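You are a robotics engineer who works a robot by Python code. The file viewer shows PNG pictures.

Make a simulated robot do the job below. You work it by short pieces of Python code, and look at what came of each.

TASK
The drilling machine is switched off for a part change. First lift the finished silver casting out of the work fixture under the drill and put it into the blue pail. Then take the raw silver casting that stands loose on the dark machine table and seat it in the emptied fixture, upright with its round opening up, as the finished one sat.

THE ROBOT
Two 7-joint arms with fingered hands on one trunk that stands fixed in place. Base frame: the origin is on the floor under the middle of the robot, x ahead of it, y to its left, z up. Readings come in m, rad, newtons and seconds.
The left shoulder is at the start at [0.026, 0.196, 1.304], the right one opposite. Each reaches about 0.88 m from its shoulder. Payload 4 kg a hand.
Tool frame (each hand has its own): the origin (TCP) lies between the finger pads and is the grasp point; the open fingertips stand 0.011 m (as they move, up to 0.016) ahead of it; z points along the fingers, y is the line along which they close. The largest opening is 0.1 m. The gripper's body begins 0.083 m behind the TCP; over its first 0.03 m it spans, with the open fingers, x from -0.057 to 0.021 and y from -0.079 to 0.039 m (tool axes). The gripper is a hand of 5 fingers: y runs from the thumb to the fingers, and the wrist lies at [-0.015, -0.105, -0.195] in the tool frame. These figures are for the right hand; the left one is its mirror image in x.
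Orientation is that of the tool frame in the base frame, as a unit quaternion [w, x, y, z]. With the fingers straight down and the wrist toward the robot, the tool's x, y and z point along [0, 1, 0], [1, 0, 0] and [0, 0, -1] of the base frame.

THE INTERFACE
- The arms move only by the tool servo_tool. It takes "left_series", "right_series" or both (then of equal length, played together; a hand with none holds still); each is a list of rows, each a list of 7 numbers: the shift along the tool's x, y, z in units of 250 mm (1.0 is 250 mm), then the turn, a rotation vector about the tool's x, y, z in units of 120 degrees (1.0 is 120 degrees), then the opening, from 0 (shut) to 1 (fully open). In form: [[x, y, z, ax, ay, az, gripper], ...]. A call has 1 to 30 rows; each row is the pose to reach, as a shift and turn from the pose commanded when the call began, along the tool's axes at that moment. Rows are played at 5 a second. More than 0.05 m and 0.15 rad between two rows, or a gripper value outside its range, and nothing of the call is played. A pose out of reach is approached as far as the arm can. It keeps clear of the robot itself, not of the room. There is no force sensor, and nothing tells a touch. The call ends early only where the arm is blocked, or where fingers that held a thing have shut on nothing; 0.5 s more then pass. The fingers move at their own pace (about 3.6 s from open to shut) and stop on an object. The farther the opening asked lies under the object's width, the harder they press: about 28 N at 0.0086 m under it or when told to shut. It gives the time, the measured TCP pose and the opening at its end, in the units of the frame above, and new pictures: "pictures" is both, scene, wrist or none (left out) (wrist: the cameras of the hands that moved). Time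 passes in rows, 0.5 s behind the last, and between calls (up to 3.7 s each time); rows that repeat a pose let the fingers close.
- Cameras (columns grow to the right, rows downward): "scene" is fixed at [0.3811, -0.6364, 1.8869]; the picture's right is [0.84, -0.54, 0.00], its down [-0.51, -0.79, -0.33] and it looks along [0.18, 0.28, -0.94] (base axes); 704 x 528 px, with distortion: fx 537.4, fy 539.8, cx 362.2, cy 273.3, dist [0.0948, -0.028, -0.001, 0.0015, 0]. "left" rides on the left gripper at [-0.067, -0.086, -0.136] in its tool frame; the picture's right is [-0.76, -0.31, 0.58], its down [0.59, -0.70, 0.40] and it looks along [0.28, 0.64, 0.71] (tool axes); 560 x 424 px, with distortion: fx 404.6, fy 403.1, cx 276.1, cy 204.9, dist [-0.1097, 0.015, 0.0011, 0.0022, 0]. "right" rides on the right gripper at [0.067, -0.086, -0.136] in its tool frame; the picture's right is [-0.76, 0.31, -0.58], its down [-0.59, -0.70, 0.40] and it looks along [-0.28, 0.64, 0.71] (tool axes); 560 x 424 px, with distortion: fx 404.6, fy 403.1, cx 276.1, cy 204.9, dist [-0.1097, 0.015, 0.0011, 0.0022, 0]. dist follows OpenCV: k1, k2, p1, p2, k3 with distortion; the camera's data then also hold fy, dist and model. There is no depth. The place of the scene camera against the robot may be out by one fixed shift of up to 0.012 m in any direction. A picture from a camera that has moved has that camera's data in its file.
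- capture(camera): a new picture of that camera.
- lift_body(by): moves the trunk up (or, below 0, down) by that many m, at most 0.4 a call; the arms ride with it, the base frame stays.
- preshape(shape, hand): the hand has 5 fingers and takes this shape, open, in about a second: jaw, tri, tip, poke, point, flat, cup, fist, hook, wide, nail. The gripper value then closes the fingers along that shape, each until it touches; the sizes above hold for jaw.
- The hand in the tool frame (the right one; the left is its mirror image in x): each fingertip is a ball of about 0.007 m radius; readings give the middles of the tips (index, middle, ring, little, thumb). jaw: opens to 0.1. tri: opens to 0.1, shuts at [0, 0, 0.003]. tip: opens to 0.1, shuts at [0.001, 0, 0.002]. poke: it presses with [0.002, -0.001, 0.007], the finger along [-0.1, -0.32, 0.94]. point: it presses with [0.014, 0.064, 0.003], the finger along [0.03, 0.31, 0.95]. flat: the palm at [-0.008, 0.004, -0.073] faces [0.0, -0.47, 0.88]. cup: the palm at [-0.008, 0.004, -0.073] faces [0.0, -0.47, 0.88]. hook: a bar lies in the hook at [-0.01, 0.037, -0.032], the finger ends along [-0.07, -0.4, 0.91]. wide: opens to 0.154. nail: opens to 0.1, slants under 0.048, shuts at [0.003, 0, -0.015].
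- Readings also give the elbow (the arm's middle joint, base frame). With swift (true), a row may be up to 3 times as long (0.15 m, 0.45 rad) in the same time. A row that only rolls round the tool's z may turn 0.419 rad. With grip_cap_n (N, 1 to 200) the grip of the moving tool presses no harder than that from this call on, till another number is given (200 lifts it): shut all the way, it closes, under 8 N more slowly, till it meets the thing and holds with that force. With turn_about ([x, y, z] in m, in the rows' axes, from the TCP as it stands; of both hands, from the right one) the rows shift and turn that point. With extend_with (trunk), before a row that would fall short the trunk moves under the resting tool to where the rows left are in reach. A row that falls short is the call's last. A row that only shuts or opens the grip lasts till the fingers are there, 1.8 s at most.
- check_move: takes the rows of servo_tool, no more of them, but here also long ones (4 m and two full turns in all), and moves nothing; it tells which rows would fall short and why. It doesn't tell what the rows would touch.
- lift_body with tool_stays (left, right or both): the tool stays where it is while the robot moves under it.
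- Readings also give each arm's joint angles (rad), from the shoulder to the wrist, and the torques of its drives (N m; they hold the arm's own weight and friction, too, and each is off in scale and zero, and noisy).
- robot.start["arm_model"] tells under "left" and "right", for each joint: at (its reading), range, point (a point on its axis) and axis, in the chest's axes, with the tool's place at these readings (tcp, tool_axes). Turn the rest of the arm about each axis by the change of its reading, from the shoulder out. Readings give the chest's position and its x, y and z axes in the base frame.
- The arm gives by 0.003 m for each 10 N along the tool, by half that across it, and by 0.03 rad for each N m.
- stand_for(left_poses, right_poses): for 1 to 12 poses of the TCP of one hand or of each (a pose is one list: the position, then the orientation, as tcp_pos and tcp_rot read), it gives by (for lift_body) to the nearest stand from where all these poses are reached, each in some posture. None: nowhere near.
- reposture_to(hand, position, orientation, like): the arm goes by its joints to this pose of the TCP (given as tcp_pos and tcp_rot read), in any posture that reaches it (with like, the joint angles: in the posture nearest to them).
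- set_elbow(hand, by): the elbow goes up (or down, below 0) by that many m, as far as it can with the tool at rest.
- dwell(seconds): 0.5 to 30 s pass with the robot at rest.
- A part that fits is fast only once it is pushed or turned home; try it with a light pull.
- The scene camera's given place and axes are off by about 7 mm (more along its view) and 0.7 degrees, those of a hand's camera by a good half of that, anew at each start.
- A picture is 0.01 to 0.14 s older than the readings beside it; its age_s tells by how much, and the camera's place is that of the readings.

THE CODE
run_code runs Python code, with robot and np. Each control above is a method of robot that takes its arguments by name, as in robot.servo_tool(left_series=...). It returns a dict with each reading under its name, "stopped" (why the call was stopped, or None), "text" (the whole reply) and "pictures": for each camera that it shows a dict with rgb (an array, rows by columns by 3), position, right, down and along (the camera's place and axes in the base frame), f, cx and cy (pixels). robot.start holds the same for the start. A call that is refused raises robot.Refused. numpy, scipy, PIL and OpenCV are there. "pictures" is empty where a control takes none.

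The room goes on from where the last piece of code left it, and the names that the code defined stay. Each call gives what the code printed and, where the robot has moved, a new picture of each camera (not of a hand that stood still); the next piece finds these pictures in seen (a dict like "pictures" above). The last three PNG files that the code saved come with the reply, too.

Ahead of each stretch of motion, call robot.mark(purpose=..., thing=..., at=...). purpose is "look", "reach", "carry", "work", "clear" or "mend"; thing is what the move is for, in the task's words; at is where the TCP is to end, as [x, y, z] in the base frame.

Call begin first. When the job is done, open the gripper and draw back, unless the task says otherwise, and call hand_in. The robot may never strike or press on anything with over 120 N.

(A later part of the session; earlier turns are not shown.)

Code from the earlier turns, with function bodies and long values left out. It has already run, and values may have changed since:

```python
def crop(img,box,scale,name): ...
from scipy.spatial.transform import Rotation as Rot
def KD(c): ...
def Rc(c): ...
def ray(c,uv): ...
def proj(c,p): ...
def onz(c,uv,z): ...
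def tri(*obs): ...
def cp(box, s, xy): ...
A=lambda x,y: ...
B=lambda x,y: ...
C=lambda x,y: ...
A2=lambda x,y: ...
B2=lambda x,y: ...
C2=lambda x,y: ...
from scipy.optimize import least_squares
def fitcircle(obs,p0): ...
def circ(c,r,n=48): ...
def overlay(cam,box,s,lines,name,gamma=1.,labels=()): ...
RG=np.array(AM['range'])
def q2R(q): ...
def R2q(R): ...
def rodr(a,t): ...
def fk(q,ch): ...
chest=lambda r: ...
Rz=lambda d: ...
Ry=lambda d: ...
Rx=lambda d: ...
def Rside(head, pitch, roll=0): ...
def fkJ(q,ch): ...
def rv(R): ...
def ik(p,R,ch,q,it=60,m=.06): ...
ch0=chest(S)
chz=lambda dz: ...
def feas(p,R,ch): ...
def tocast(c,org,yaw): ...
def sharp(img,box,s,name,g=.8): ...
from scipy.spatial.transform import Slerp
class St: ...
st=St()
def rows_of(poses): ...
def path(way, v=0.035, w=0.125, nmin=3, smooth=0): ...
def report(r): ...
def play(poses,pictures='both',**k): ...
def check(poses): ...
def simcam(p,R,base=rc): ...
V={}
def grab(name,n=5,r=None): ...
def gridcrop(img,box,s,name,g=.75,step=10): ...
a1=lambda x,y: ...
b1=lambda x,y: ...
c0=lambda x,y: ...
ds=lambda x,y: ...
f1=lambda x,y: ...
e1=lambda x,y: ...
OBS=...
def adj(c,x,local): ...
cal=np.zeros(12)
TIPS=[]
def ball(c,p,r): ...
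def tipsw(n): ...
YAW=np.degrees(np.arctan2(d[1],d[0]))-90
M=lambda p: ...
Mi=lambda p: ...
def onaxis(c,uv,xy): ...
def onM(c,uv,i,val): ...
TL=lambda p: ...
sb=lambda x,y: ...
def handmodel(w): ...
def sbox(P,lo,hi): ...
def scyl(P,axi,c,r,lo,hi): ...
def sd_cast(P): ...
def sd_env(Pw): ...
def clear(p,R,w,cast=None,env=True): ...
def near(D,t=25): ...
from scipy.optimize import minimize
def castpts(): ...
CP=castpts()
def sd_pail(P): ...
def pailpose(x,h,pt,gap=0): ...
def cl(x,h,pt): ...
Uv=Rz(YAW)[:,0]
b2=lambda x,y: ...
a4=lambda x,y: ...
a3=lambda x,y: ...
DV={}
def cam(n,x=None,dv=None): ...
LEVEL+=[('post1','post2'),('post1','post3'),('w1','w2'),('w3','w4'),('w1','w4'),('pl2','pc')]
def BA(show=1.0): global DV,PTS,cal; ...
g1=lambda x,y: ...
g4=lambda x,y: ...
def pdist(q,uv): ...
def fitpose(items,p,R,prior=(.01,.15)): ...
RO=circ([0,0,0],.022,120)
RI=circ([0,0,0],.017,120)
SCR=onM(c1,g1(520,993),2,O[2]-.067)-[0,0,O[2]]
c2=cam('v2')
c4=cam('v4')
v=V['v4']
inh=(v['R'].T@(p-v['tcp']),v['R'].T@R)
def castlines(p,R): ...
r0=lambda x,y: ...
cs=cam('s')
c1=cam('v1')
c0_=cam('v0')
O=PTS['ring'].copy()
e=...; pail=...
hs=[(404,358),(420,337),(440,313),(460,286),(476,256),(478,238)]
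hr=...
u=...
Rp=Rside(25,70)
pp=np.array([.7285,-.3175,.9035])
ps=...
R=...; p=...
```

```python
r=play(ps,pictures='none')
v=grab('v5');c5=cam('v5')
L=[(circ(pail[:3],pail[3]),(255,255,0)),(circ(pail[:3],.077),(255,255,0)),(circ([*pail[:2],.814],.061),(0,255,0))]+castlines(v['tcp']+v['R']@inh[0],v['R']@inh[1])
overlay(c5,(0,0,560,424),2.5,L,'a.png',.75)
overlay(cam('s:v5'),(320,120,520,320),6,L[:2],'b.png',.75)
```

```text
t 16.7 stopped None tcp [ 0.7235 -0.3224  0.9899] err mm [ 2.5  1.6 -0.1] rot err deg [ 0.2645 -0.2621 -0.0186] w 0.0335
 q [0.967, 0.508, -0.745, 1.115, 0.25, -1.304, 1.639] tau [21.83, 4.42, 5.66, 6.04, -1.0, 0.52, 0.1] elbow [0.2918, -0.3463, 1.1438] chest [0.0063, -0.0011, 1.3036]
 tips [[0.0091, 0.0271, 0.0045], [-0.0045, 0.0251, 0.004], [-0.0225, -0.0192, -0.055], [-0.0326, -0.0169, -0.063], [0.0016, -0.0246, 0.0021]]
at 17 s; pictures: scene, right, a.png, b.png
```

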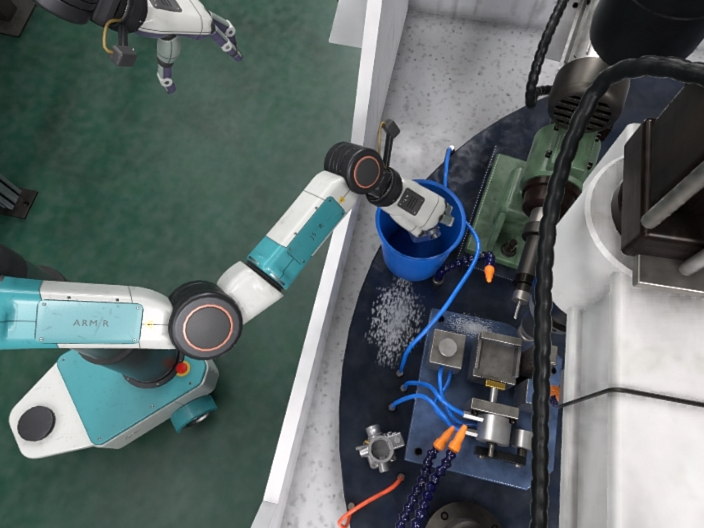

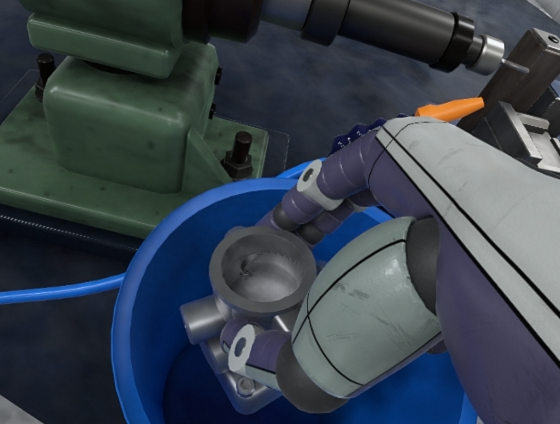

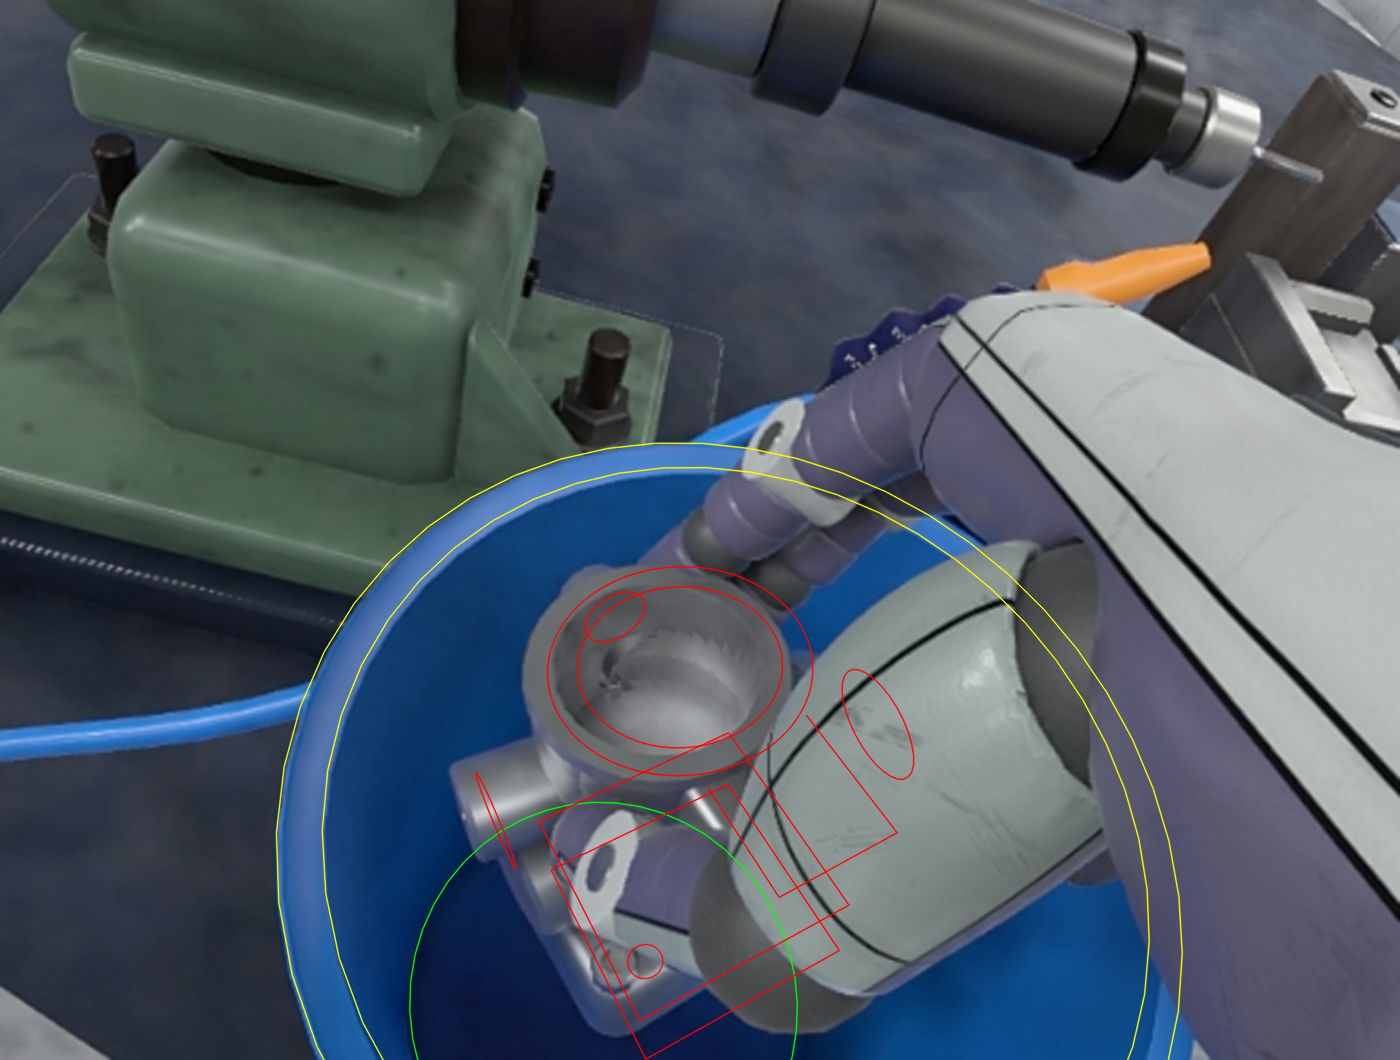

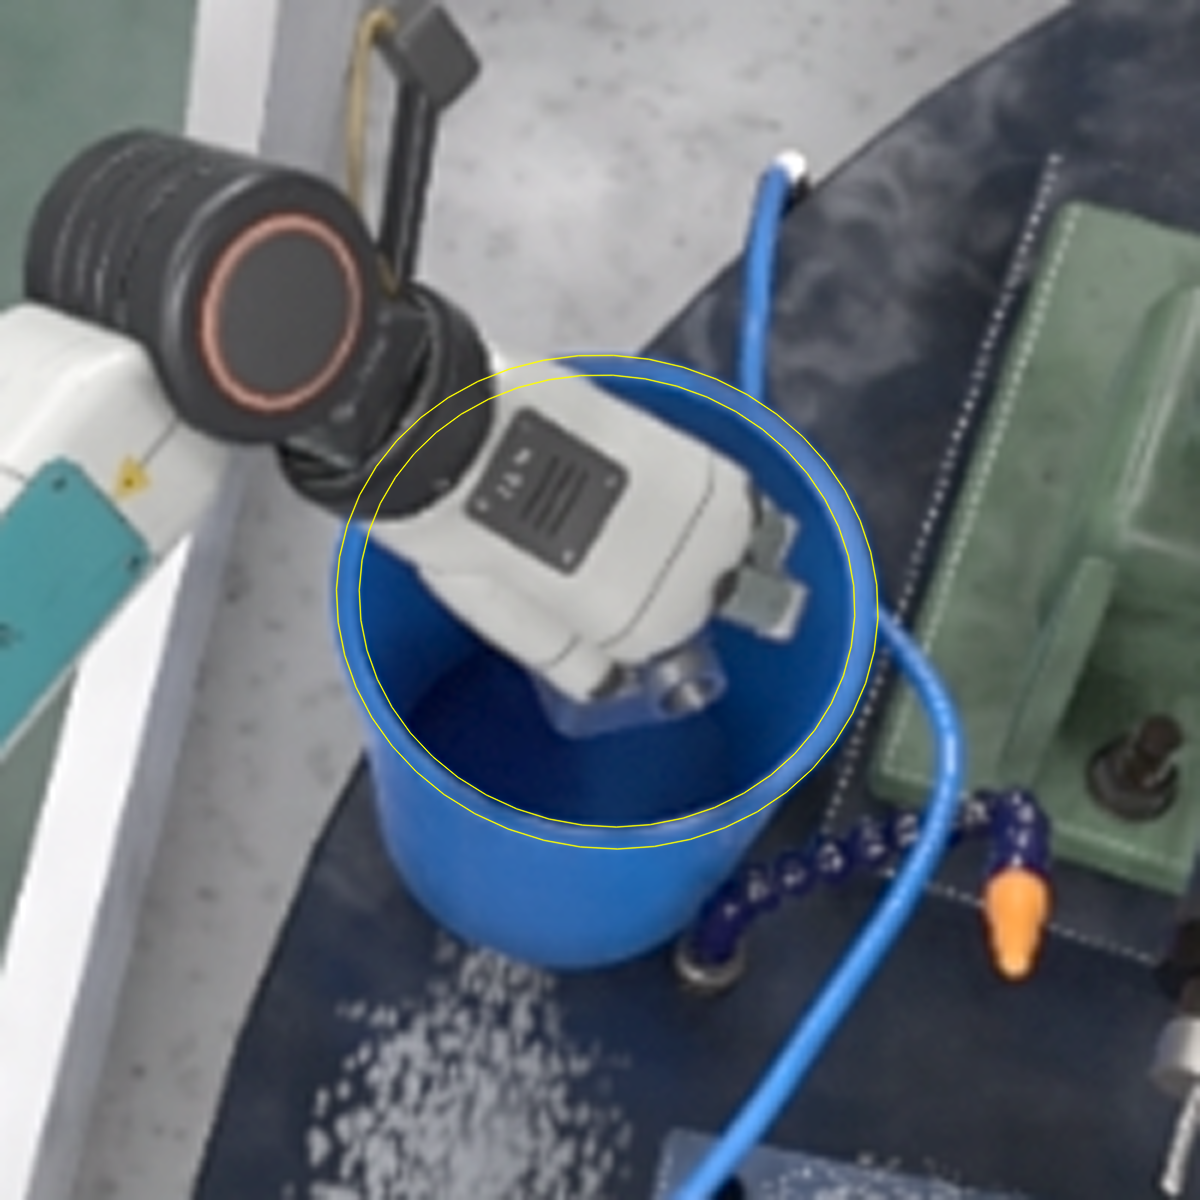

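```python
pp=np.array([.7265,-.3185,.902]);pa=st.p.copy()
ps=[]
for f,fz in[(.15,.12),(.45,.35),(.75,.6),(.95,.79),(1,.9),(1,.96),(1,1)]:
    p=pa+(pp-pa)*np.array([f,f,fz]);ps.append((p,Rside(25,68+1.5*f),0.))
r=play(ps,pictures='none')
v=grab('v6');c=cam('v6')
L=[(circ(pail[:3],pail[3]),(255,255,0)),(circ(pail[:3],.077),(255,255,0))]
overlay(c,(0,0,560,424),2.5,[(circ([*pail[:2],.814],.061),(0,255,0))]+castlines(v['tcp']+v['R']@inh[0],v['R']@inh[1]),'a.png',.65)
overlay(cam('s:v6'),(320,120,520,320),6,L[:2],'b.png',.75)
```

```text
t 18.4 stopped None tcp [ 0.7291 -0.3192  0.9086] err mm [ 2.6 -0.7  6.6] rot err deg [ 0.0092 -0.7375 -0.1488] w 0.0338
 q [0.932, 0.4, -0.768, 0.864, 0.164, -1.11, 1.67] tau [15.78, 1.3, 2.87, 3.51, 0.06, 0.24, -0.06] elbow [0.2951, -0.3118, 1.1218] chest [0.006, 0.0004, 1.3043]
 tips [[0.008, 0.0279, 0.0044], [-0.008, 0.0251, 0.0043], [-0.0225, -0.0192, -0.055], [-0.0326, -0.0169, -0.063], [0.0014, -0.0245, 0.0023]]
at 19 s; pictures: scene, right, a.png, b.png
```

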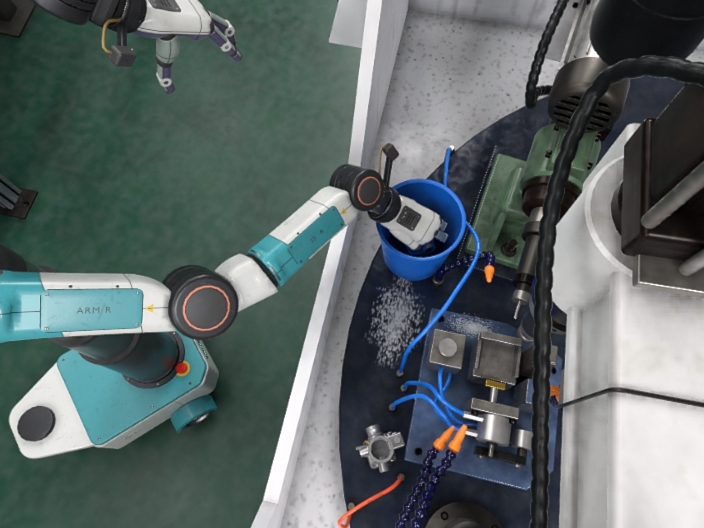

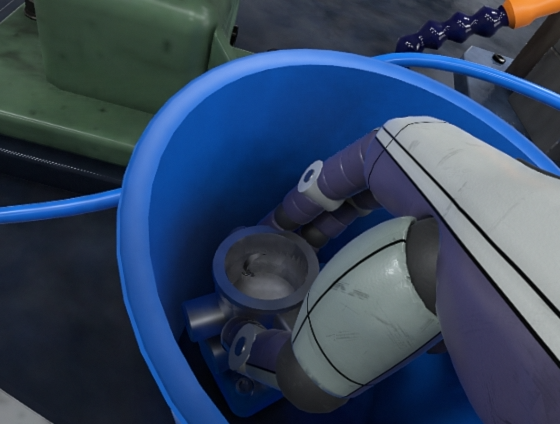

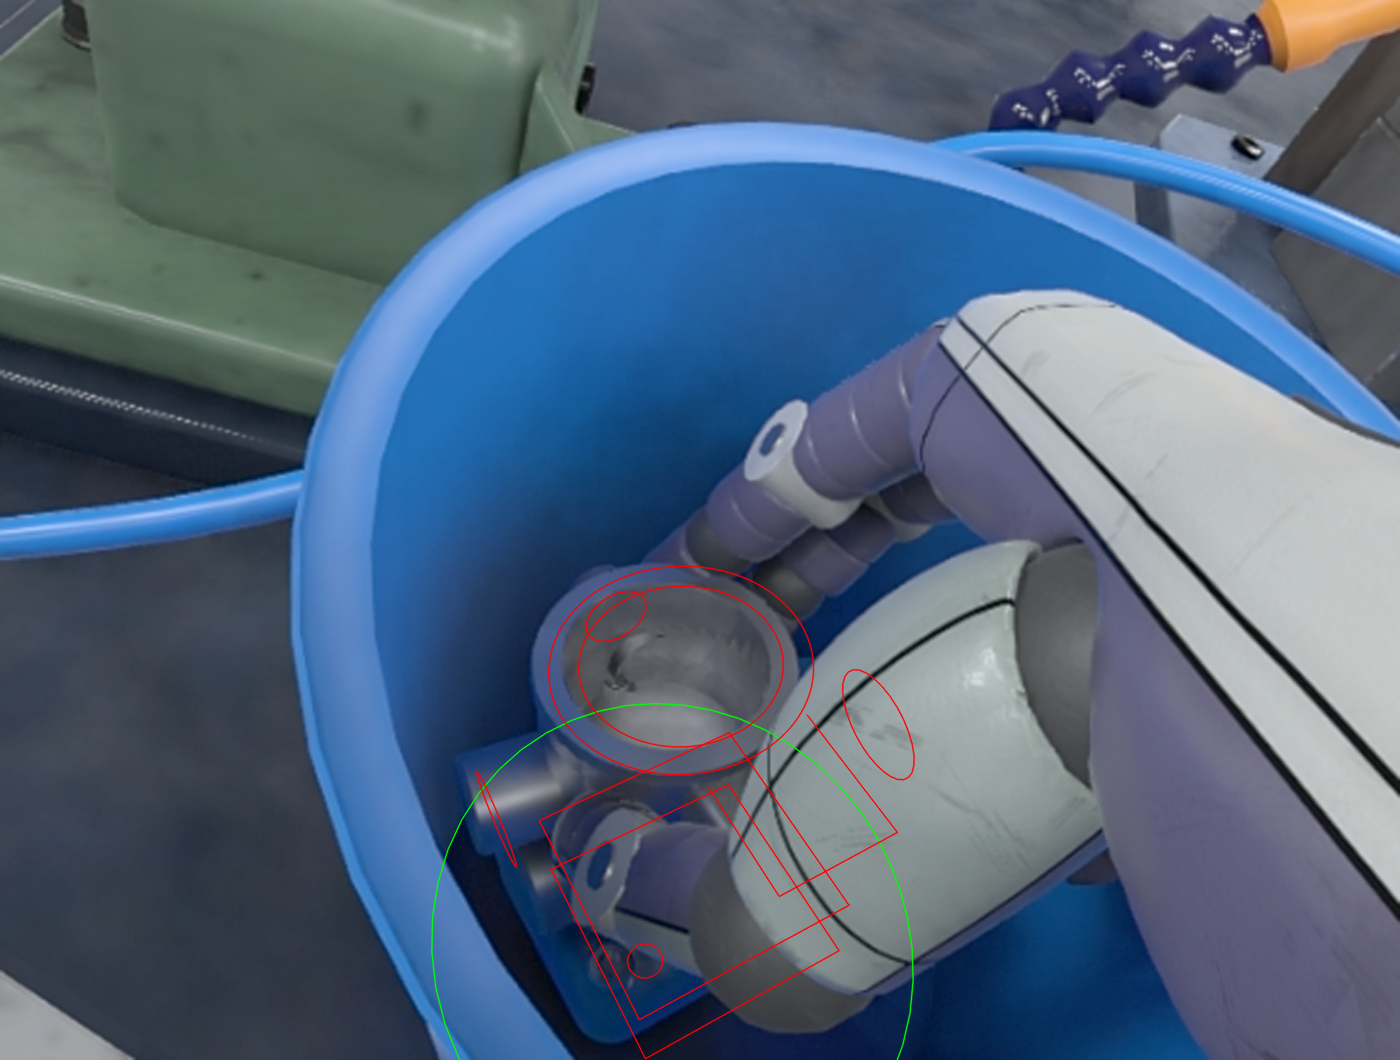

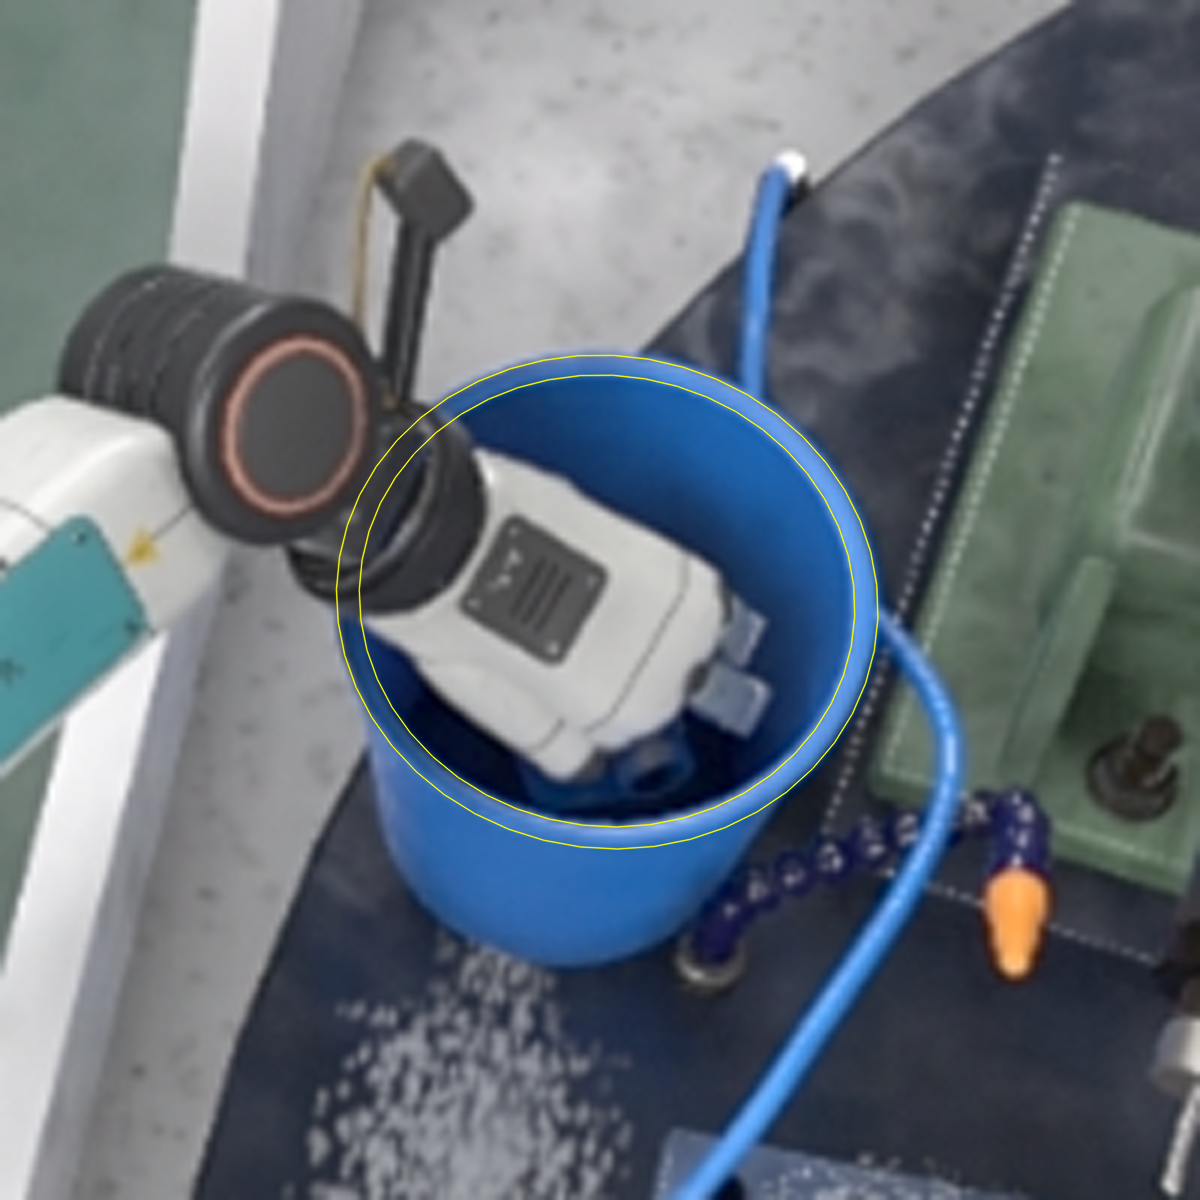

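```python
c2=cam('v2')
print('boss',[onM(c2,b2(745,620),0,u)-[0,0,O[2]] for u in(.032,.035,.038)],[onM(cs,ds(990,535),2,O[2]+z)-[0,0,O[2]] for z in(-.015,-.02,-.025)])
Wo=onz(cs,B(461,443),.903);print(Wo)
cf=tocast(cs,O,YAW)
for yw in(162,164,166):
    cw=tocast(cs,Wo,yw);print(yw,'lug1',onz(cw,B(634,297),-.006),'disc',onz(cw,B(605,362),-.001),'lug2',onz(cw,B(668,406),-.006))
YW=164.;cw=tocast(cs,Wo,YW)
for k,a,b in [('disc',(405,398),(605,362)),('lever',(662,528),(232,436)),('boss',(660,478),(276,490)),('small',(553,298),(492,650))]:
    print(k,*tri((cf,A(*a)),(cw,B(*b))))
def bestik(p,R,ch,q):
    def con(q): pp,RR,_,_=fkJ(q[:7],ch);return np.r_[p-pp,.25*rv(R@RR.T)]
    q,n,_=ik(p,R,ch,q,80,0.)
    s=minimize(lambda x:-x[7],np.r_[q,0],constraints=[{'type':'eq','fun':con},{'type':'ineq','fun':lambda x:np.r_[x[:7]-RG[:,0]-x[7],RG[:,1]-x[:7]-x[7]]}],method='SLSQP')
    if np.abs(con(s.x)).max()>1e-3: return None
    return s.x[7].round(2),s.x[:7].round(2),fkJ(s.x[:7],ch)[2][3].round(2)
qn=np.array(st.last['right_joint angles'])
for dz in(-.1,-.15,-.2):
  for h in(36,45):
    tc=np.array([-.0105,0,-.011])
    print(dz,h,'raw',bestik(Wo+Rz(YW)@tc,Rside(h-150.7,58),chz(dz),qn),'\n      fix',bestik(O+Rz(YAW)@tc,Rside(h,58),chz(dz),qn))
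```

```text
boss [array([ 0.032 , -0.0064, -0.0086]), array([ 0.035 , -0.0078, -0.0128]), array([ 0.038 , -0.0091, -0.0169])] [array([ 0.0364, -0.0067, -0.015 ]), array([ 0.0377, -0.0054, -0.02  ]), array([ 0.039 , -0.0042, -0.025 ])]
[ 0.418  -0.6281  0.903 ]
162 lug1 [-0.0403 -0.0173 -0.006 ] disc [-0.0311 -0.0071 -0.001 ] lug2 [-0.041   0.0036 -0.006 ]
164 lug1 [-0.0409 -0.0158 -0.006 ] disc [-0.0313 -0.006  -0.001 ] lug2 [-0.0409  0.0051 -0.006 ]
166 lug1 [-0.0414 -0.0144 -0.006 ] disc [-0.0315 -0.0049 -0.001 ] lug2 [-0.0407  0.0065 -0.006 ]
disc [-0.0324 -0.0051 -0.0013] [0.0014, 0.0014]
lever [ 0.0425 -0.0155 -0.0325] [0.0006, 0.0006]
boss [ 0.0377 -0.0038 -0.0238] [0.0015, 0.0015]
small [ 0.005   0.0369 -0.0213] [0.0002, 0.0002]
-0.1 36 raw None 
      fix (np.float64(0.0), array([ 1.06,  0.99, -0.49,  0.95,  0.92, -1.05,  0.84]), array([ 0.21, -0.48,  1.13]))
-0.1 45 raw (np.float64(0.21), array([ 1.25,  0.37,  1.31,  0.42, -1.84, -1.8 ,  2.79]), array([ 0.32, -0.35,  1.11])) 
      fix (np.float64(0.78), array([ 1.13,  0.98, -0.52,  0.81,  1.1 , -1.03,  0.56]), array([ 0.22, -0.47,  1.14]))
-0.15 36 raw None 
      fix (np.float64(0.0), array([ 1.17,  0.98, -0.48,  0.93,  0.89, -1.15,  0.82]), array([ 0.22, -0.47,  1.1 ]))
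-0.15 45 raw (np.float64(-0.27), array([ 1.53,  0.54, -0.31, -0.24, -0.31, -1.79,  3.  ]), array([ 0.33, -0.37,  1.16])) 
      fix (np.float64(0.76), array([ 1.25,  0.96, -0.51,  0.79,  1.04, -1.13,  0.55]), array([ 0.23, -0.47,  1.11]))
-0.2 36 raw (np.float64(-4089706275515.68), array([ 1.47,  0.51,  1.39,  0.18, -1.99, -2.02,  2.93]), array([ 0.31, -0.39,  1.08])) 
      fix (np.float64(0.85), array([ 1.4 ,  1.02, -0.76,  0.88,  1.02, -1.16,  0.84]), array([ 0.22, -0.48,  1.09]))
-0.2 45 raw (np.float64(-0.35), array([ 1.66,  0.54, -0.33, -0.32, -0.38, -1.82,  2.98]), array([ 0.32, -0.36,  1.15])) 
      fix (np.float64(0.0), array([ 1.39,  0.93, -0.51,  0.73,  0.98, -1.22,  0.53]), array([ 0.24, -0.46,  1.09]))
at 19 s; pictures: none, as the robot has not moved
```

```python
def frames(q,ch):
    p,R,pts,J=fkJ(np.array(q),ch);return p,R,pts,J[3:].T
def ringax(c,a,r):
    b=np.cross(a,[.3,.5,.1]);b/=np.linalg.norm(b);d=np.cross(a,b);t=np.linspace(0,6.284,40);return c+r*(np.outer(np.cos(t),b)+np.outer(np.sin(t),d))
for n,box,s,f in[('v0',(0,200,300,528),3.5,'a.png'),('v1',(100,160,420,500),3.5,'b.png'),('v6',(150,130,450,360),4.5,'c.png')]:
    r=V[n]['r'];p,R,pts,axs=frames(r['right_joint angles'],chest(r));print(n,axs[5],axs[3])
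    L=[(pts[[3,4,5,6]],(255,0,0))]
    for t,col in[(-.06,(0,0,255)),(-.03,(0,255,255)),(0,(255,0,0)),(.03,(255,255,0)),(.06,(0,255,0))]: L.append((ringax(pts[5]+t*axs[5],axs[5],.034),col))
    L.append((ball(cs,pts[4],.045),(255,0,255)));L.append((ball(cs,pts[3],.06),(255,0,255)))
    overlay(cam('s:'+n),box,s,L,f)
# how well does a least-motion IK predict the arm's own choice?
q=np.array(V['v0']['r']['right_joint angles']);prev=V['v0']
for n in['v1','v2','v4','v5','v6']:
    v=V[n];sl=Slerp([0,1],Rot.from_matrix([prev['R'],v['R']]))
    for t in np.linspace(0,1,30): q,e,pts=ik(prev['tcp']+t*(v['tcp']-prev['tcp']),sl(t).as_matrix(),ch0,q,30,.04)
    print(n,q.round(2),v['r']['right_joint angles'],pts[3],v['r']['right_elbow']);prev=v;q=np.array(v['r']['right_joint angles'])
print('wall',onz(cs,(279,502),.957),onz(cs,(264,500),.957),PTS['kink'])
```

```text
v0 [ 0.2826 -0.9357  0.2112] [-0.3632  0.2617  0.8942]
v1 [-0.0773 -0.7212  0.6884] [-0.2357 -0.5313  0.8137]
v6 [ 0.222  -0.7698  0.5985] [ 0.2036 -0.6624  0.721 ]
v1 [ 0.84  0.95 -0.46  1.7   0.29 -1.96  2.04] [0.833, 0.942, -0.443, 1.71, 0.278, -1.967, 2.032] [ 0.1993 -0.4678  1.1797] [0.2003, -0.4662, 1.1775]
v2 [ 0.9   0.83 -0.5   0.99  0.28 -1.14  1.74] [0.897, 0.826, -0.476, 0.993, 0.271, -1.14, 1.73] [ 0.2294 -0.4411  1.1706] [0.228, -0.4359, 1.1682]
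v4 [ 0.8   0.9  -0.45  1.44  0.28 -1.48  1.87] [0.792, 0.908, -0.452, 1.452, 0.293, -1.477, 1.871] [ 0.2022 -0.4574  1.1627] [0.1986, -0.4594, 1.166]
v5 [ 0.96  0.49 -0.72  1.1   0.23 -1.31  1.62] [0.967, 0.508, -0.745, 1.115, 0.25, -1.304, 1.639] [ 0.2916 -0.3415  1.1388] [0.2918, -0.3463, 1.1438]
v6 [ 0.94  0.4  -0.79  0.86  0.18 -1.11  1.68] [0.932, 0.4, -0.768, 0.864, 0.164, -1.11, 1.67] [ 0.2969 -0.3125  1.1251] [0.2951, -0.3118, 1.1218]
wall [ 0.2368 -0.6059  0.957 ] [ 0.2184 -0.5903  0.957 ] [ 0.6492 -0.195   0.9588]
at 19 s; pictures: a.png, b.png, c.png
```

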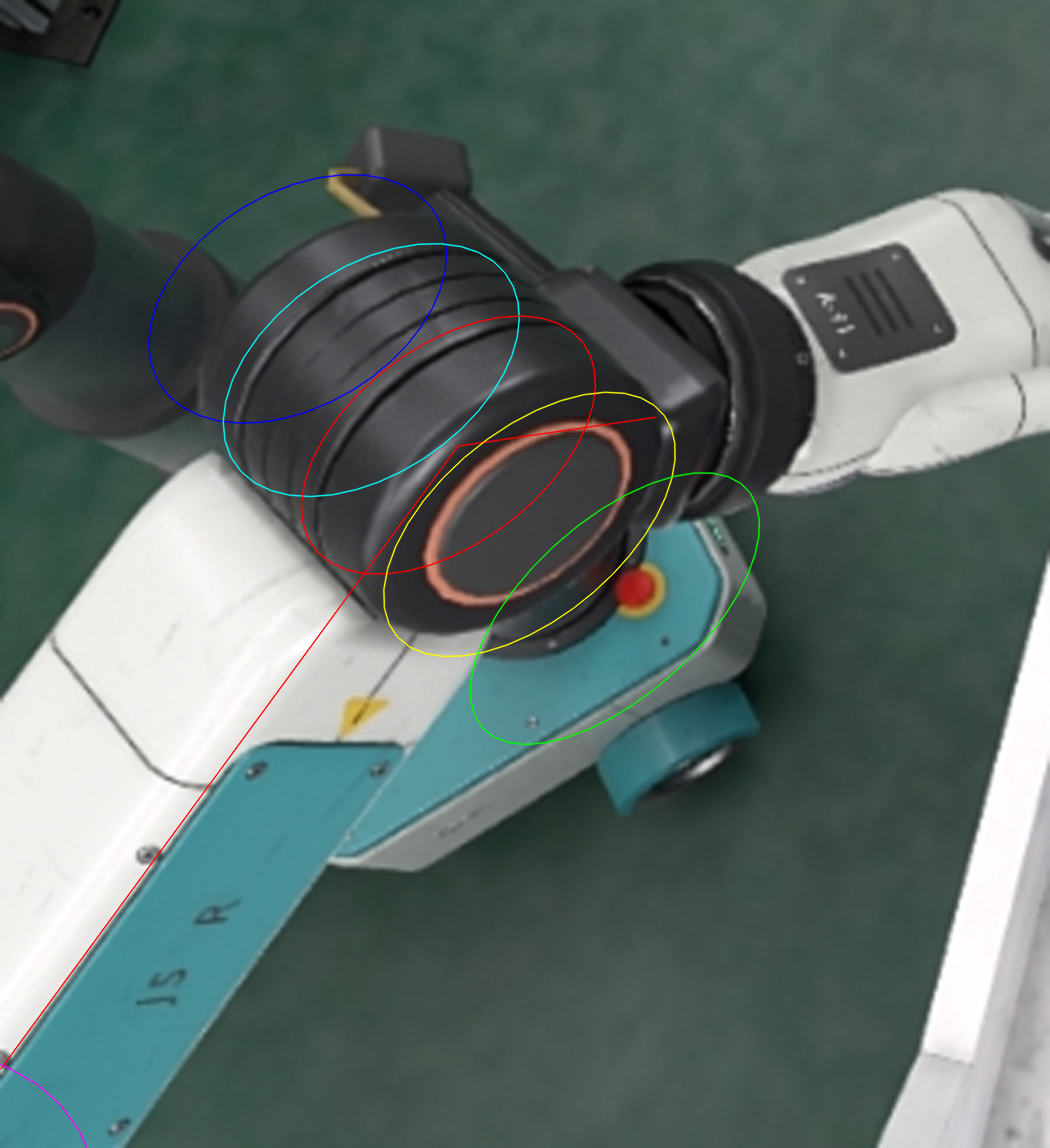

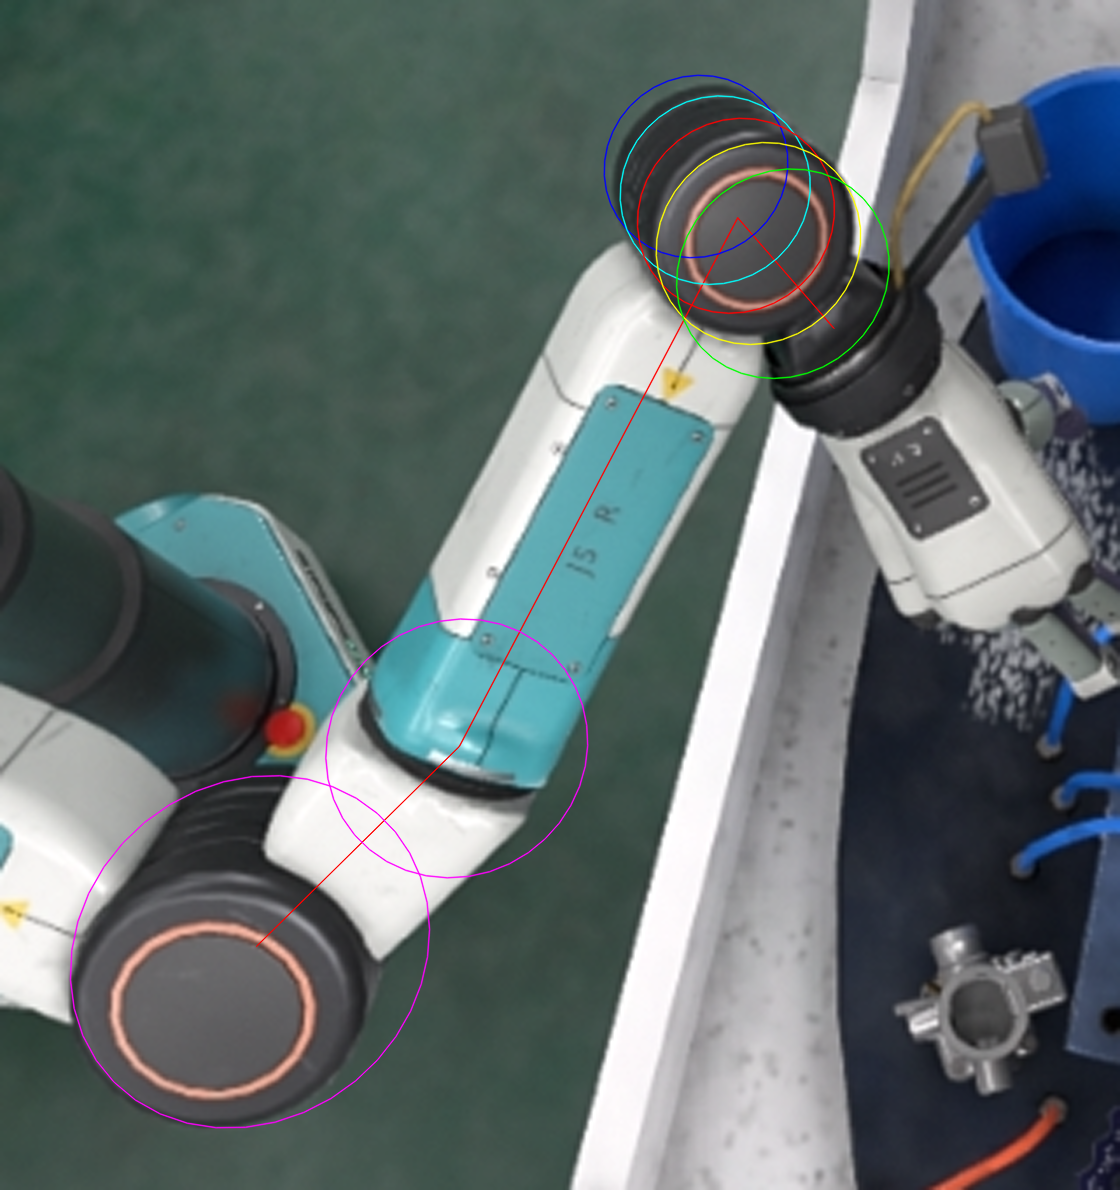

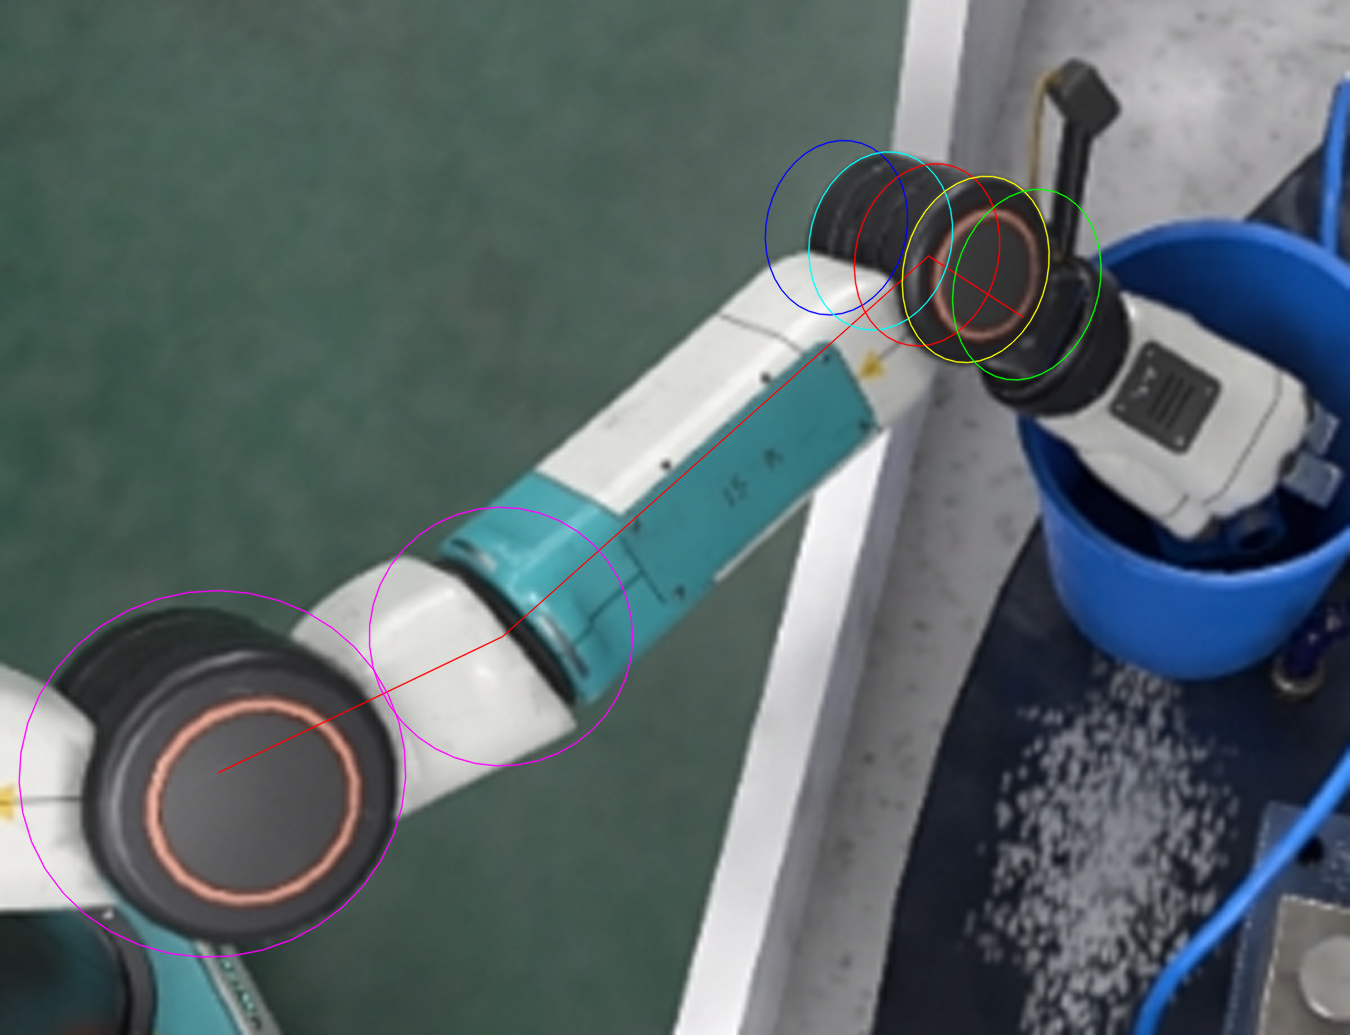

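```python
print('plate corner',M(onz(cs,B(671,539),.908)),'raw',M(Wo),'pc',M(PTS['pc']))
for a,b in[((459,437),e1(430,207)),((445,437),e1(430,207)),((445,437),e1(470,318)),((459,437),e1(470,318)),((425,468),e1(720,308)),((440,470),e1(720,308))]:
    p,e=tri((cs,a),(c1,b));print(a,M(p),e)
def seg(P,a,b,r):
    a=np.array(a);d=np.array(b)-a;t=np.clip((P-a)@d/(d@d),0,1);return np.linalg.norm(P-a-t[:,None]*d,axis=1)-r
HOSE=[[.531,-.53,.82],[.5423,-.5198,.896],[.5763,-.512,.96],[.627,-.498,.976],[.685,-.477,.978],[.747,-.445,.97]]
_sd0=sd_env
def sd_env(Pw):
    D=_sd0(Pw);P=(Pw-[O[0],O[1],0])@Rz(YAW)
    D['wall']=sbox(P,[-.333,-.6,0],[-.304,.3,.96]);D['plate']=sbox(P,[-.12,-.18,.885],[.12,.09,.909])
    D['hose']=np.minimum.reduce([seg(Pw,a,b,.005) for a,b in zip(HOSE,HOSE[1:])])
    D['hose2']=sbox(P,[-.14,-.125,.85],[-.03,-.035,.985])
    D['pail']=np.hypot(np.linalg.norm(Pw[:,:2]-pail[:2],axis=1)-.081,Pw[:,2]-.973)-.004
    D['loc']=np.minimum.reduce([seg(Pw,onz(cs,a,za),onz(cs,b,zb),.012) for a,za,b,zb in[((453,427),1.04,(428,460),1.04),((428,460),1.04,(400,528),1.0),((464,426),1.05,(445,465),1.05)]])
    return D
def sim(ps,q,cast=None,verbose=True,t=25):
    for p,R,g in ps:
        q,e,pts=ik(p,R,ch0,q,30,.04)
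        Aa=np.r_[np.linspace(pts[3],pts[4],6),np.linspace(pts[4],pts[5],14)];D=sd_env(Aa);k=min(D,key=lambda k:D[k].min())
        if verbose: print(p.round(3),q.round(2),'e%.3f'%e,'arm',k,round(D[k].min()-.05,3),near(clear(p,R,max(g*.1,.04),cast),t))
    return q
YW=165.5;CW=(Wo,Rz(YW))
hA=108+(YW-YAW)-360;RA=Rside(hA,68);pA=Wo+Rz(hA)@[-.0015,.002,-.007];print(hA)
for h in(100,104,108,112):
    hh=h+(YW-YAW)-360;print(h,near(clear(Wo+Rz(hh)@[-.0015,0,-.007],Rside(hh,68),.04,CW),12))
g_=st.g;st.g=.6
ps=path([([.716,-.326,.97],Rside(25,69),.6),([.69,-.345,1.035],Rside(20,69),.6),([.56,-.48,1.06],Rside(-12,68),.66),([.435,-.61,1.0],Rside(hA+3,68),.66),(pA+[0,0,.05],RA,.66),(pA,RA,.66)],v=.04);st.g=g_
q=sim(ps,qn,CW)
for th in(80,95):
    print('--- theta',th)
    W2=Wo-.012*Uv;C2_=(W2,Rz(YW+th))
    q2=sim([(Wo-.012*Uv*t+[0,0,-.007],Rside(hA+th*t,68),.6*(t==1)) for t in np.linspace(0,1,6)],q)
    hB=hA+th-106
    q3=sim([(W2+[0,0,-.009+.025*(0<t<1)],Rside(hA+th-106*t,68-11*t),.64) for t in np.linspace(0,1,8)],q2,C2_,t=15)
```

```text
plate corner [-0.1193 -0.1923  0.908 ] raw [-0.1617 -0.1841  0.903 ] pc [-0.1187  0.083   0.9081]
(459, 437) [-0.0475 -0.1434  1.0365] [0.0062, 0.0062]
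(445, 437) [-0.0601 -0.1433  1.0418] [0.0161, 0.0161]
(445, 437) [-0.0643 -0.1462  1.0097] [0.0063, 0.0063]
(459, 437) [-0.0523 -0.1456  1.0061] [0.0042, 0.0042]
(425, 468) [-0.0928 -0.1999  1.0079] [0.0001, 0.0001]
(440, 470) [-0.0805 -0.2005  1.0052] [0.0113, 0.0113]
-41.205461437740496
100 {'tube': (-3.0, 'th'), 'lug': (0.1, 'th'), 'small': (4.8, 'idx'), 'boss': (11.3, 'mid')}
104 {'tube': (-3.0, 'th'), 'lug': (1.7, 'th'), 'small': (4.4, 'idx')}
108 {'tube': (-3.0, 'th'), 'lug': (3.3, 'th'), 'small': (4.1, 'idx')}
112 {'tube': (-3.0, 'th'), 'lug': (5.0, 'th'), 'small': (3.0, 'mid')}
[ 0.726 -0.319  0.915] [ 0.93  0.41 -0.76  0.9   0.18 -1.15  1.66] e0.000 arm pail 0.072 {'pail': (12.8, 'palm')}
[ 0.722 -0.322  0.941] [ 0.94  0.45 -0.75  1.    0.2  -1.22  1.64] e0.000 arm pail 0.097 {'pail': (17.3, 'mid')}
[ 0.714 -0.328  0.979] [ 0.94  0.5  -0.73  1.12  0.23 -1.32  1.63] e0.000 arm wall 0.127 {}
[ 0.7   -0.337  1.021] [ 0.96  0.55 -0.7   1.24  0.24 -1.46  1.64] e0.000 arm wall 0.145 {}
[ 0.682 -0.352  1.039] [ 0.95  0.59 -0.68  1.33  0.24 -1.56  1.69] e0.000 arm wall 0.151 {}
[ 0.659 -0.375  1.047] [ 0.92  0.64 -0.65  1.4   0.23 -1.66  1.77] e0.000 arm wall 0.153 {}
[ 0.63  -0.404  1.054] [ 0.87  0.7  -0.61  1.48  0.23 -1.75  1.84] e0.000 arm wall 0.154 {}
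[ 0.6   -0.437  1.058] [ 0.82  0.76 -0.56  1.54  0.23 -1.82  1.91] e0.000 arm wall 0.155 {}
[ 0.571 -0.468  1.06 ] [ 0.77  0.82 -0.51  1.59  0.24 -1.88  1.98] e0.000 arm wall 0.156 {}
[ 0.544 -0.497  1.059] [ 0.71  0.88 -0.46  1.62  0.26 -1.92  2.04] e0.000 arm wall 0.157 {}
[ 0.514 -0.528  1.052] [ 0.63  0.94 -0.4   1.64  0.28 -1.94  2.1 ] e0.000 arm wall 0.157 {}
[ 0.485 -0.558  1.04 ] [ 0.54  0.99 -0.34  1.65  0.31 -1.93  2.17] e0.000 arm wall 0.156 {}
[ 0.459 -0.586  1.024] [ 0.44  1.03 -0.28  1.63  0.33 -1.92  2.23] e0.000 arm wall 0.152 {}
[ 0.439 -0.606  1.005] [ 0.38  1.04 -0.24  1.59  0.33 -1.91  2.3 ] e0.000 arm wall 0.145 {'hose2': (24.5, 'th')}
[ 0.424 -0.621  0.976] [ 0.31  1.03 -0.22  1.55  0.33 -1.86  2.35] e0.000 arm wall 0.129 {'hose2': (19.8, 'th')}
[ 0.418 -0.626  0.936] [ 0.28  0.99 -0.24  1.48  0.3  -1.79  2.39] e0.000 arm wall 0.1 {'hose2': (22.6, 'th'), 'tube': (23.1, 'mid')}
[ 0.418 -0.626  0.909] [ 0.28  0.96 -0.26  1.43  0.27 -1.73  2.41] e0.000 arm wall 0.077 {'hose2': (22.6, 'th'), 'tube': (9.5, 'mid'), 'lug': (16.9, 'th'), 'small': (16.9, 'mid')}
[ 0.418 -0.626  0.896] [ 0.28  0.94 -0.28  1.4   0.26 -1.71  2.41] e0.000 arm wall 0.065 {'hose2': (22.6, 'th'), 'tube': (8.3, 'idx'), 'lug': (14.8, 'th'), 'small': (5.1, 'idx'), 'big': (22.6, 'th'), 'boss': (22.5, 'mid')}
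--- theta 80
[ 0.418 -0.628  0.896] [ 0.28  0.95 -0.27  1.39  0.26 -1.7   2.41] e0.000 arm wall 0.065 {}
[ 0.416 -0.626  0.896] [ 0.11  1.06 -0.24  1.53  0.32 -1.5   2.3 ] e0.000 arm wall 0.063 {}
[ 0.415 -0.625  0.896] [-0.08  1.18 -0.19  1.61  0.39 -1.25  2.2 ] e0.000 arm wall 0.061 {'plate': (23.5, 'idx')}
[ 0.413 -0.623  0.896] [-0.29  1.31 -0.13  1.63  0.45 -0.95  2.11] e0.000 arm wall 0.061 {'plate': (18.7, 'idx')}
[ 0.411 -0.621  0.896] [-0.54  1.46 -0.05  1.6   0.49 -0.6   2.05] e0.000 arm wall 0.061 {'plate': (15.8, 'idx')}
[ 0.41  -0.62   0.896] [-0.56  1.62 -0.22  1.51  0.41 -0.23  2.11] e0.000 arm wall 0.062 {'plate': (6.6, 'idx')}
[ 0.41  -0.62   0.894] [-0.59  1.6  -0.18  1.51  0.43 -0.24  2.07] e0.000 arm wall 0.06 {'plate': (5.1, 'idx'), 'tube': (9.0, 'th'), 'lug': (11.4, 'th'), 'small': (3.1, 'idx')}
[ 0.41  -0.62   0.919] [-0.42  1.71 -0.38  1.65  0.35 -0.48  2.48] e0.000 arm wall 0.082 {'plate': (13.7, 'idx'), 'tube': (12.1, 'mid')}
[ 0.41  -0.62   0.919] [-0.41  1.59 -0.25  1.7   0.44 -0.78  2.47] e0.000 arm wall 0.079 {'tube': (12.0, 'mid'), 'lug': (9.8, 'th')}
[ 0.41  -0.62   0.919] [-0.24  1.36 -0.19  1.72  0.42 -1.13  2.42] e0.000 arm wall 0.076 {'tube': (11.9, 'mid'), 'lug': (6.9, 'th')}
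[ 0.41  -0.62   0.919] [-0.05  1.2  -0.24  1.68  0.36 -1.41  2.48] e0.000 arm wall 0.074 {'tube': (11.8, 'mid'), 'lug': (6.8, 'th')}
[ 0.41  -0.62   0.919] [ 0.12  1.07 -0.28  1.61  0.28 -1.64  2.58] e0.000 arm wall 0.071 {'tube': (11.7, 'mid'), 'lug': (9.3, 'th')}
[ 0.41  -0.62   0.919] [ 0.28  0.95 -0.31  1.48  0.21 -1.83  2.69] e0.000 arm wall 0.07 {'tube': (11.6, 'mid')}
[ 0.41  -0.62   0.894] [ 0.42  0.82 -0.34  1.24  0.12 -1.9   2.82] e0.000 arm wall 0.045 {'tube': (9.0, 'th'), 'lug': (11.1, 'ring'), 'boss': (13.4, 'idx'), 'lever': (9.0, 'mid')}
--- theta 95
[ 0.418 -0.628  0.896] [ 0.28  0.95 -0.27  1.39  0.26 -1.7   2.41] e0.000 arm wall 0.065 {}
[ 0.416 -0.626  0.896] [ 0.07  1.08 -0.23  1.54  0.33 -1.46  2.28] e0.000 arm wall 0.063 {}
[ 0.415 -0.625  0.896] [-0.15  1.23 -0.17  1.62  0.41 -1.14  2.16] e0.000 arm wall 0.061 {'plate': (20.7, 'idx')}
[ 0.413 -0.623  0.896] [-0.41  1.39 -0.1   1.61  0.48 -0.76  2.06] e0.000 arm wall 0.061 {'plate': (15.9, 'idx')}
[ 0.411 -0.621  0.896] [-0.63  1.61 -0.13  1.53  0.42 -0.31  2.14] e0.000 arm wall 0.062 {'plate': (12.0, 'idx')}
[ 0.41  -0.62   0.896] [-0.89  1.67  0.03  1.38  0.35  0.08  2.04] e0.000 arm wall 0.068 {'plate': (7.1, 'mid')}
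[ 0.41  -0.62   0.894] [-0.93  1.67  0.08  1.37  0.35  0.08  2.04] e0.000 arm wall 0.066 {'plate': (5.1, 'idx'), 'tube': (9.0, 'th'), 'lug': (11.4, 'th'), 'small': (3.1, 'idx')}
[ 0.41  -0.62   0.919] [-0.26  1.69 -0.55  1.55  0.3  -0.2   2.3 ] e0.000 arm wall 0.083 {'plate': (11.5, 'idx'), 'tube': (12.1, 'mid')}
[ 0.41  -0.62   0.919] [-0.2   1.66 -0.56  1.65  0.34 -0.47  2.45] e0.000 arm wall 0.079 {'plate': (13.9, 'idx'), 'tube': (12.0, 'mid'), 'lug': (9.8, 'th')}
[ 0.41  -0.62   0.919] [-0.16  1.59 -0.51  1.71  0.41 -0.76  2.52] e0.000 arm wall 0.076 {'tube': (11.9, 'mid'), 'lug': (6.9, 'th')}
[ 0.41  -0.62   0.919] [-0.09  1.46 -0.45  1.72  0.43 -1.07  2.57] e0.000 arm wall 0.074 {'tube': (11.8, 'mid'), 'lug': (6.8, 'th')}
[ 0.41  -0.62   0.919] [ 0.03  1.3  -0.42  1.69  0.4  -1.36  2.62] e0.000 arm wall 0.071 {'tube': (11.7, 'mid'), 'lug': (9.3, 'th')}
[ 0.41  -0.62   0.919] [ 0.17  1.15 -0.42  1.62  0.34 -1.61  2.69] e0.000 arm wall 0.068 {'tube': (11.6, 'mid')}
[ 0.41  -0.62   0.894] [ 0.31  0.98 -0.45  1.43  0.26 -1.75  2.8 ] e0.000 arm wall 0.043 {'tube': (9.0, 'th'), 'lug': (11.1, 'ring'), 'boss': (13.4, 'idx'), 'lever': (9.0, 'mid')}
at 19 s; pictures: none, as the robot has not moved
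```

```python
robot.mark(purpose='clear',thing='finished silver casting',at=[.70,-.337,1.02])
p=st.p+[0,0,.004]
rel=[(p,st.R,0.),(p,st.R,.6)]
hA=106+(YW-YAW)-360;RA=Rside(hA,68);pA=Wo+Rz(hA)@[-.0015,.002,-.007]
sp,sg=st.p,st.g;st.p,st.g=p,.6
ps=path([([.72,-.324,.965],Rside(25,69),.6),([.705,-.335,1.015],Rside(22,69),.6)],v=.035);st.p,st.g=sp,sg
r=play(rel+ps,pictures='none')
v=grab('v7',2)
overlay(cam('s:v7'),(350,150,490,300),7,[(circ(pail[:3],pail[3]),(255,255,0))],'b.png',.6)
```

```text
t 21.7 stopped None tcp [ 0.7066 -0.3355  1.0147] err mm [ 1.6 -0.5 -0.3] rot err deg [ 0.3248 -0.0687 -0.2439] w 0.065
 q [0.974, 0.546, -0.724, 1.203, 0.257, -1.428, 1.651] tau [20.46, 3.8, 5.32, 4.56, -0.76, 0.41, 0.0] elbow [0.2864, -0.3571, 1.1471] chest [0.0074, -0.0, 1.3042]
 tips [[0.0094, 0.0372, 0.004], [-0.0094, 0.0375, 0.004], [-0.0226, -0.0169, -0.0404], [-0.0334, -0.0166, -0.0485], [-0.0002, -0.0387, 0.0022]]
at 22 s; pictures: scene, right, b.png
```

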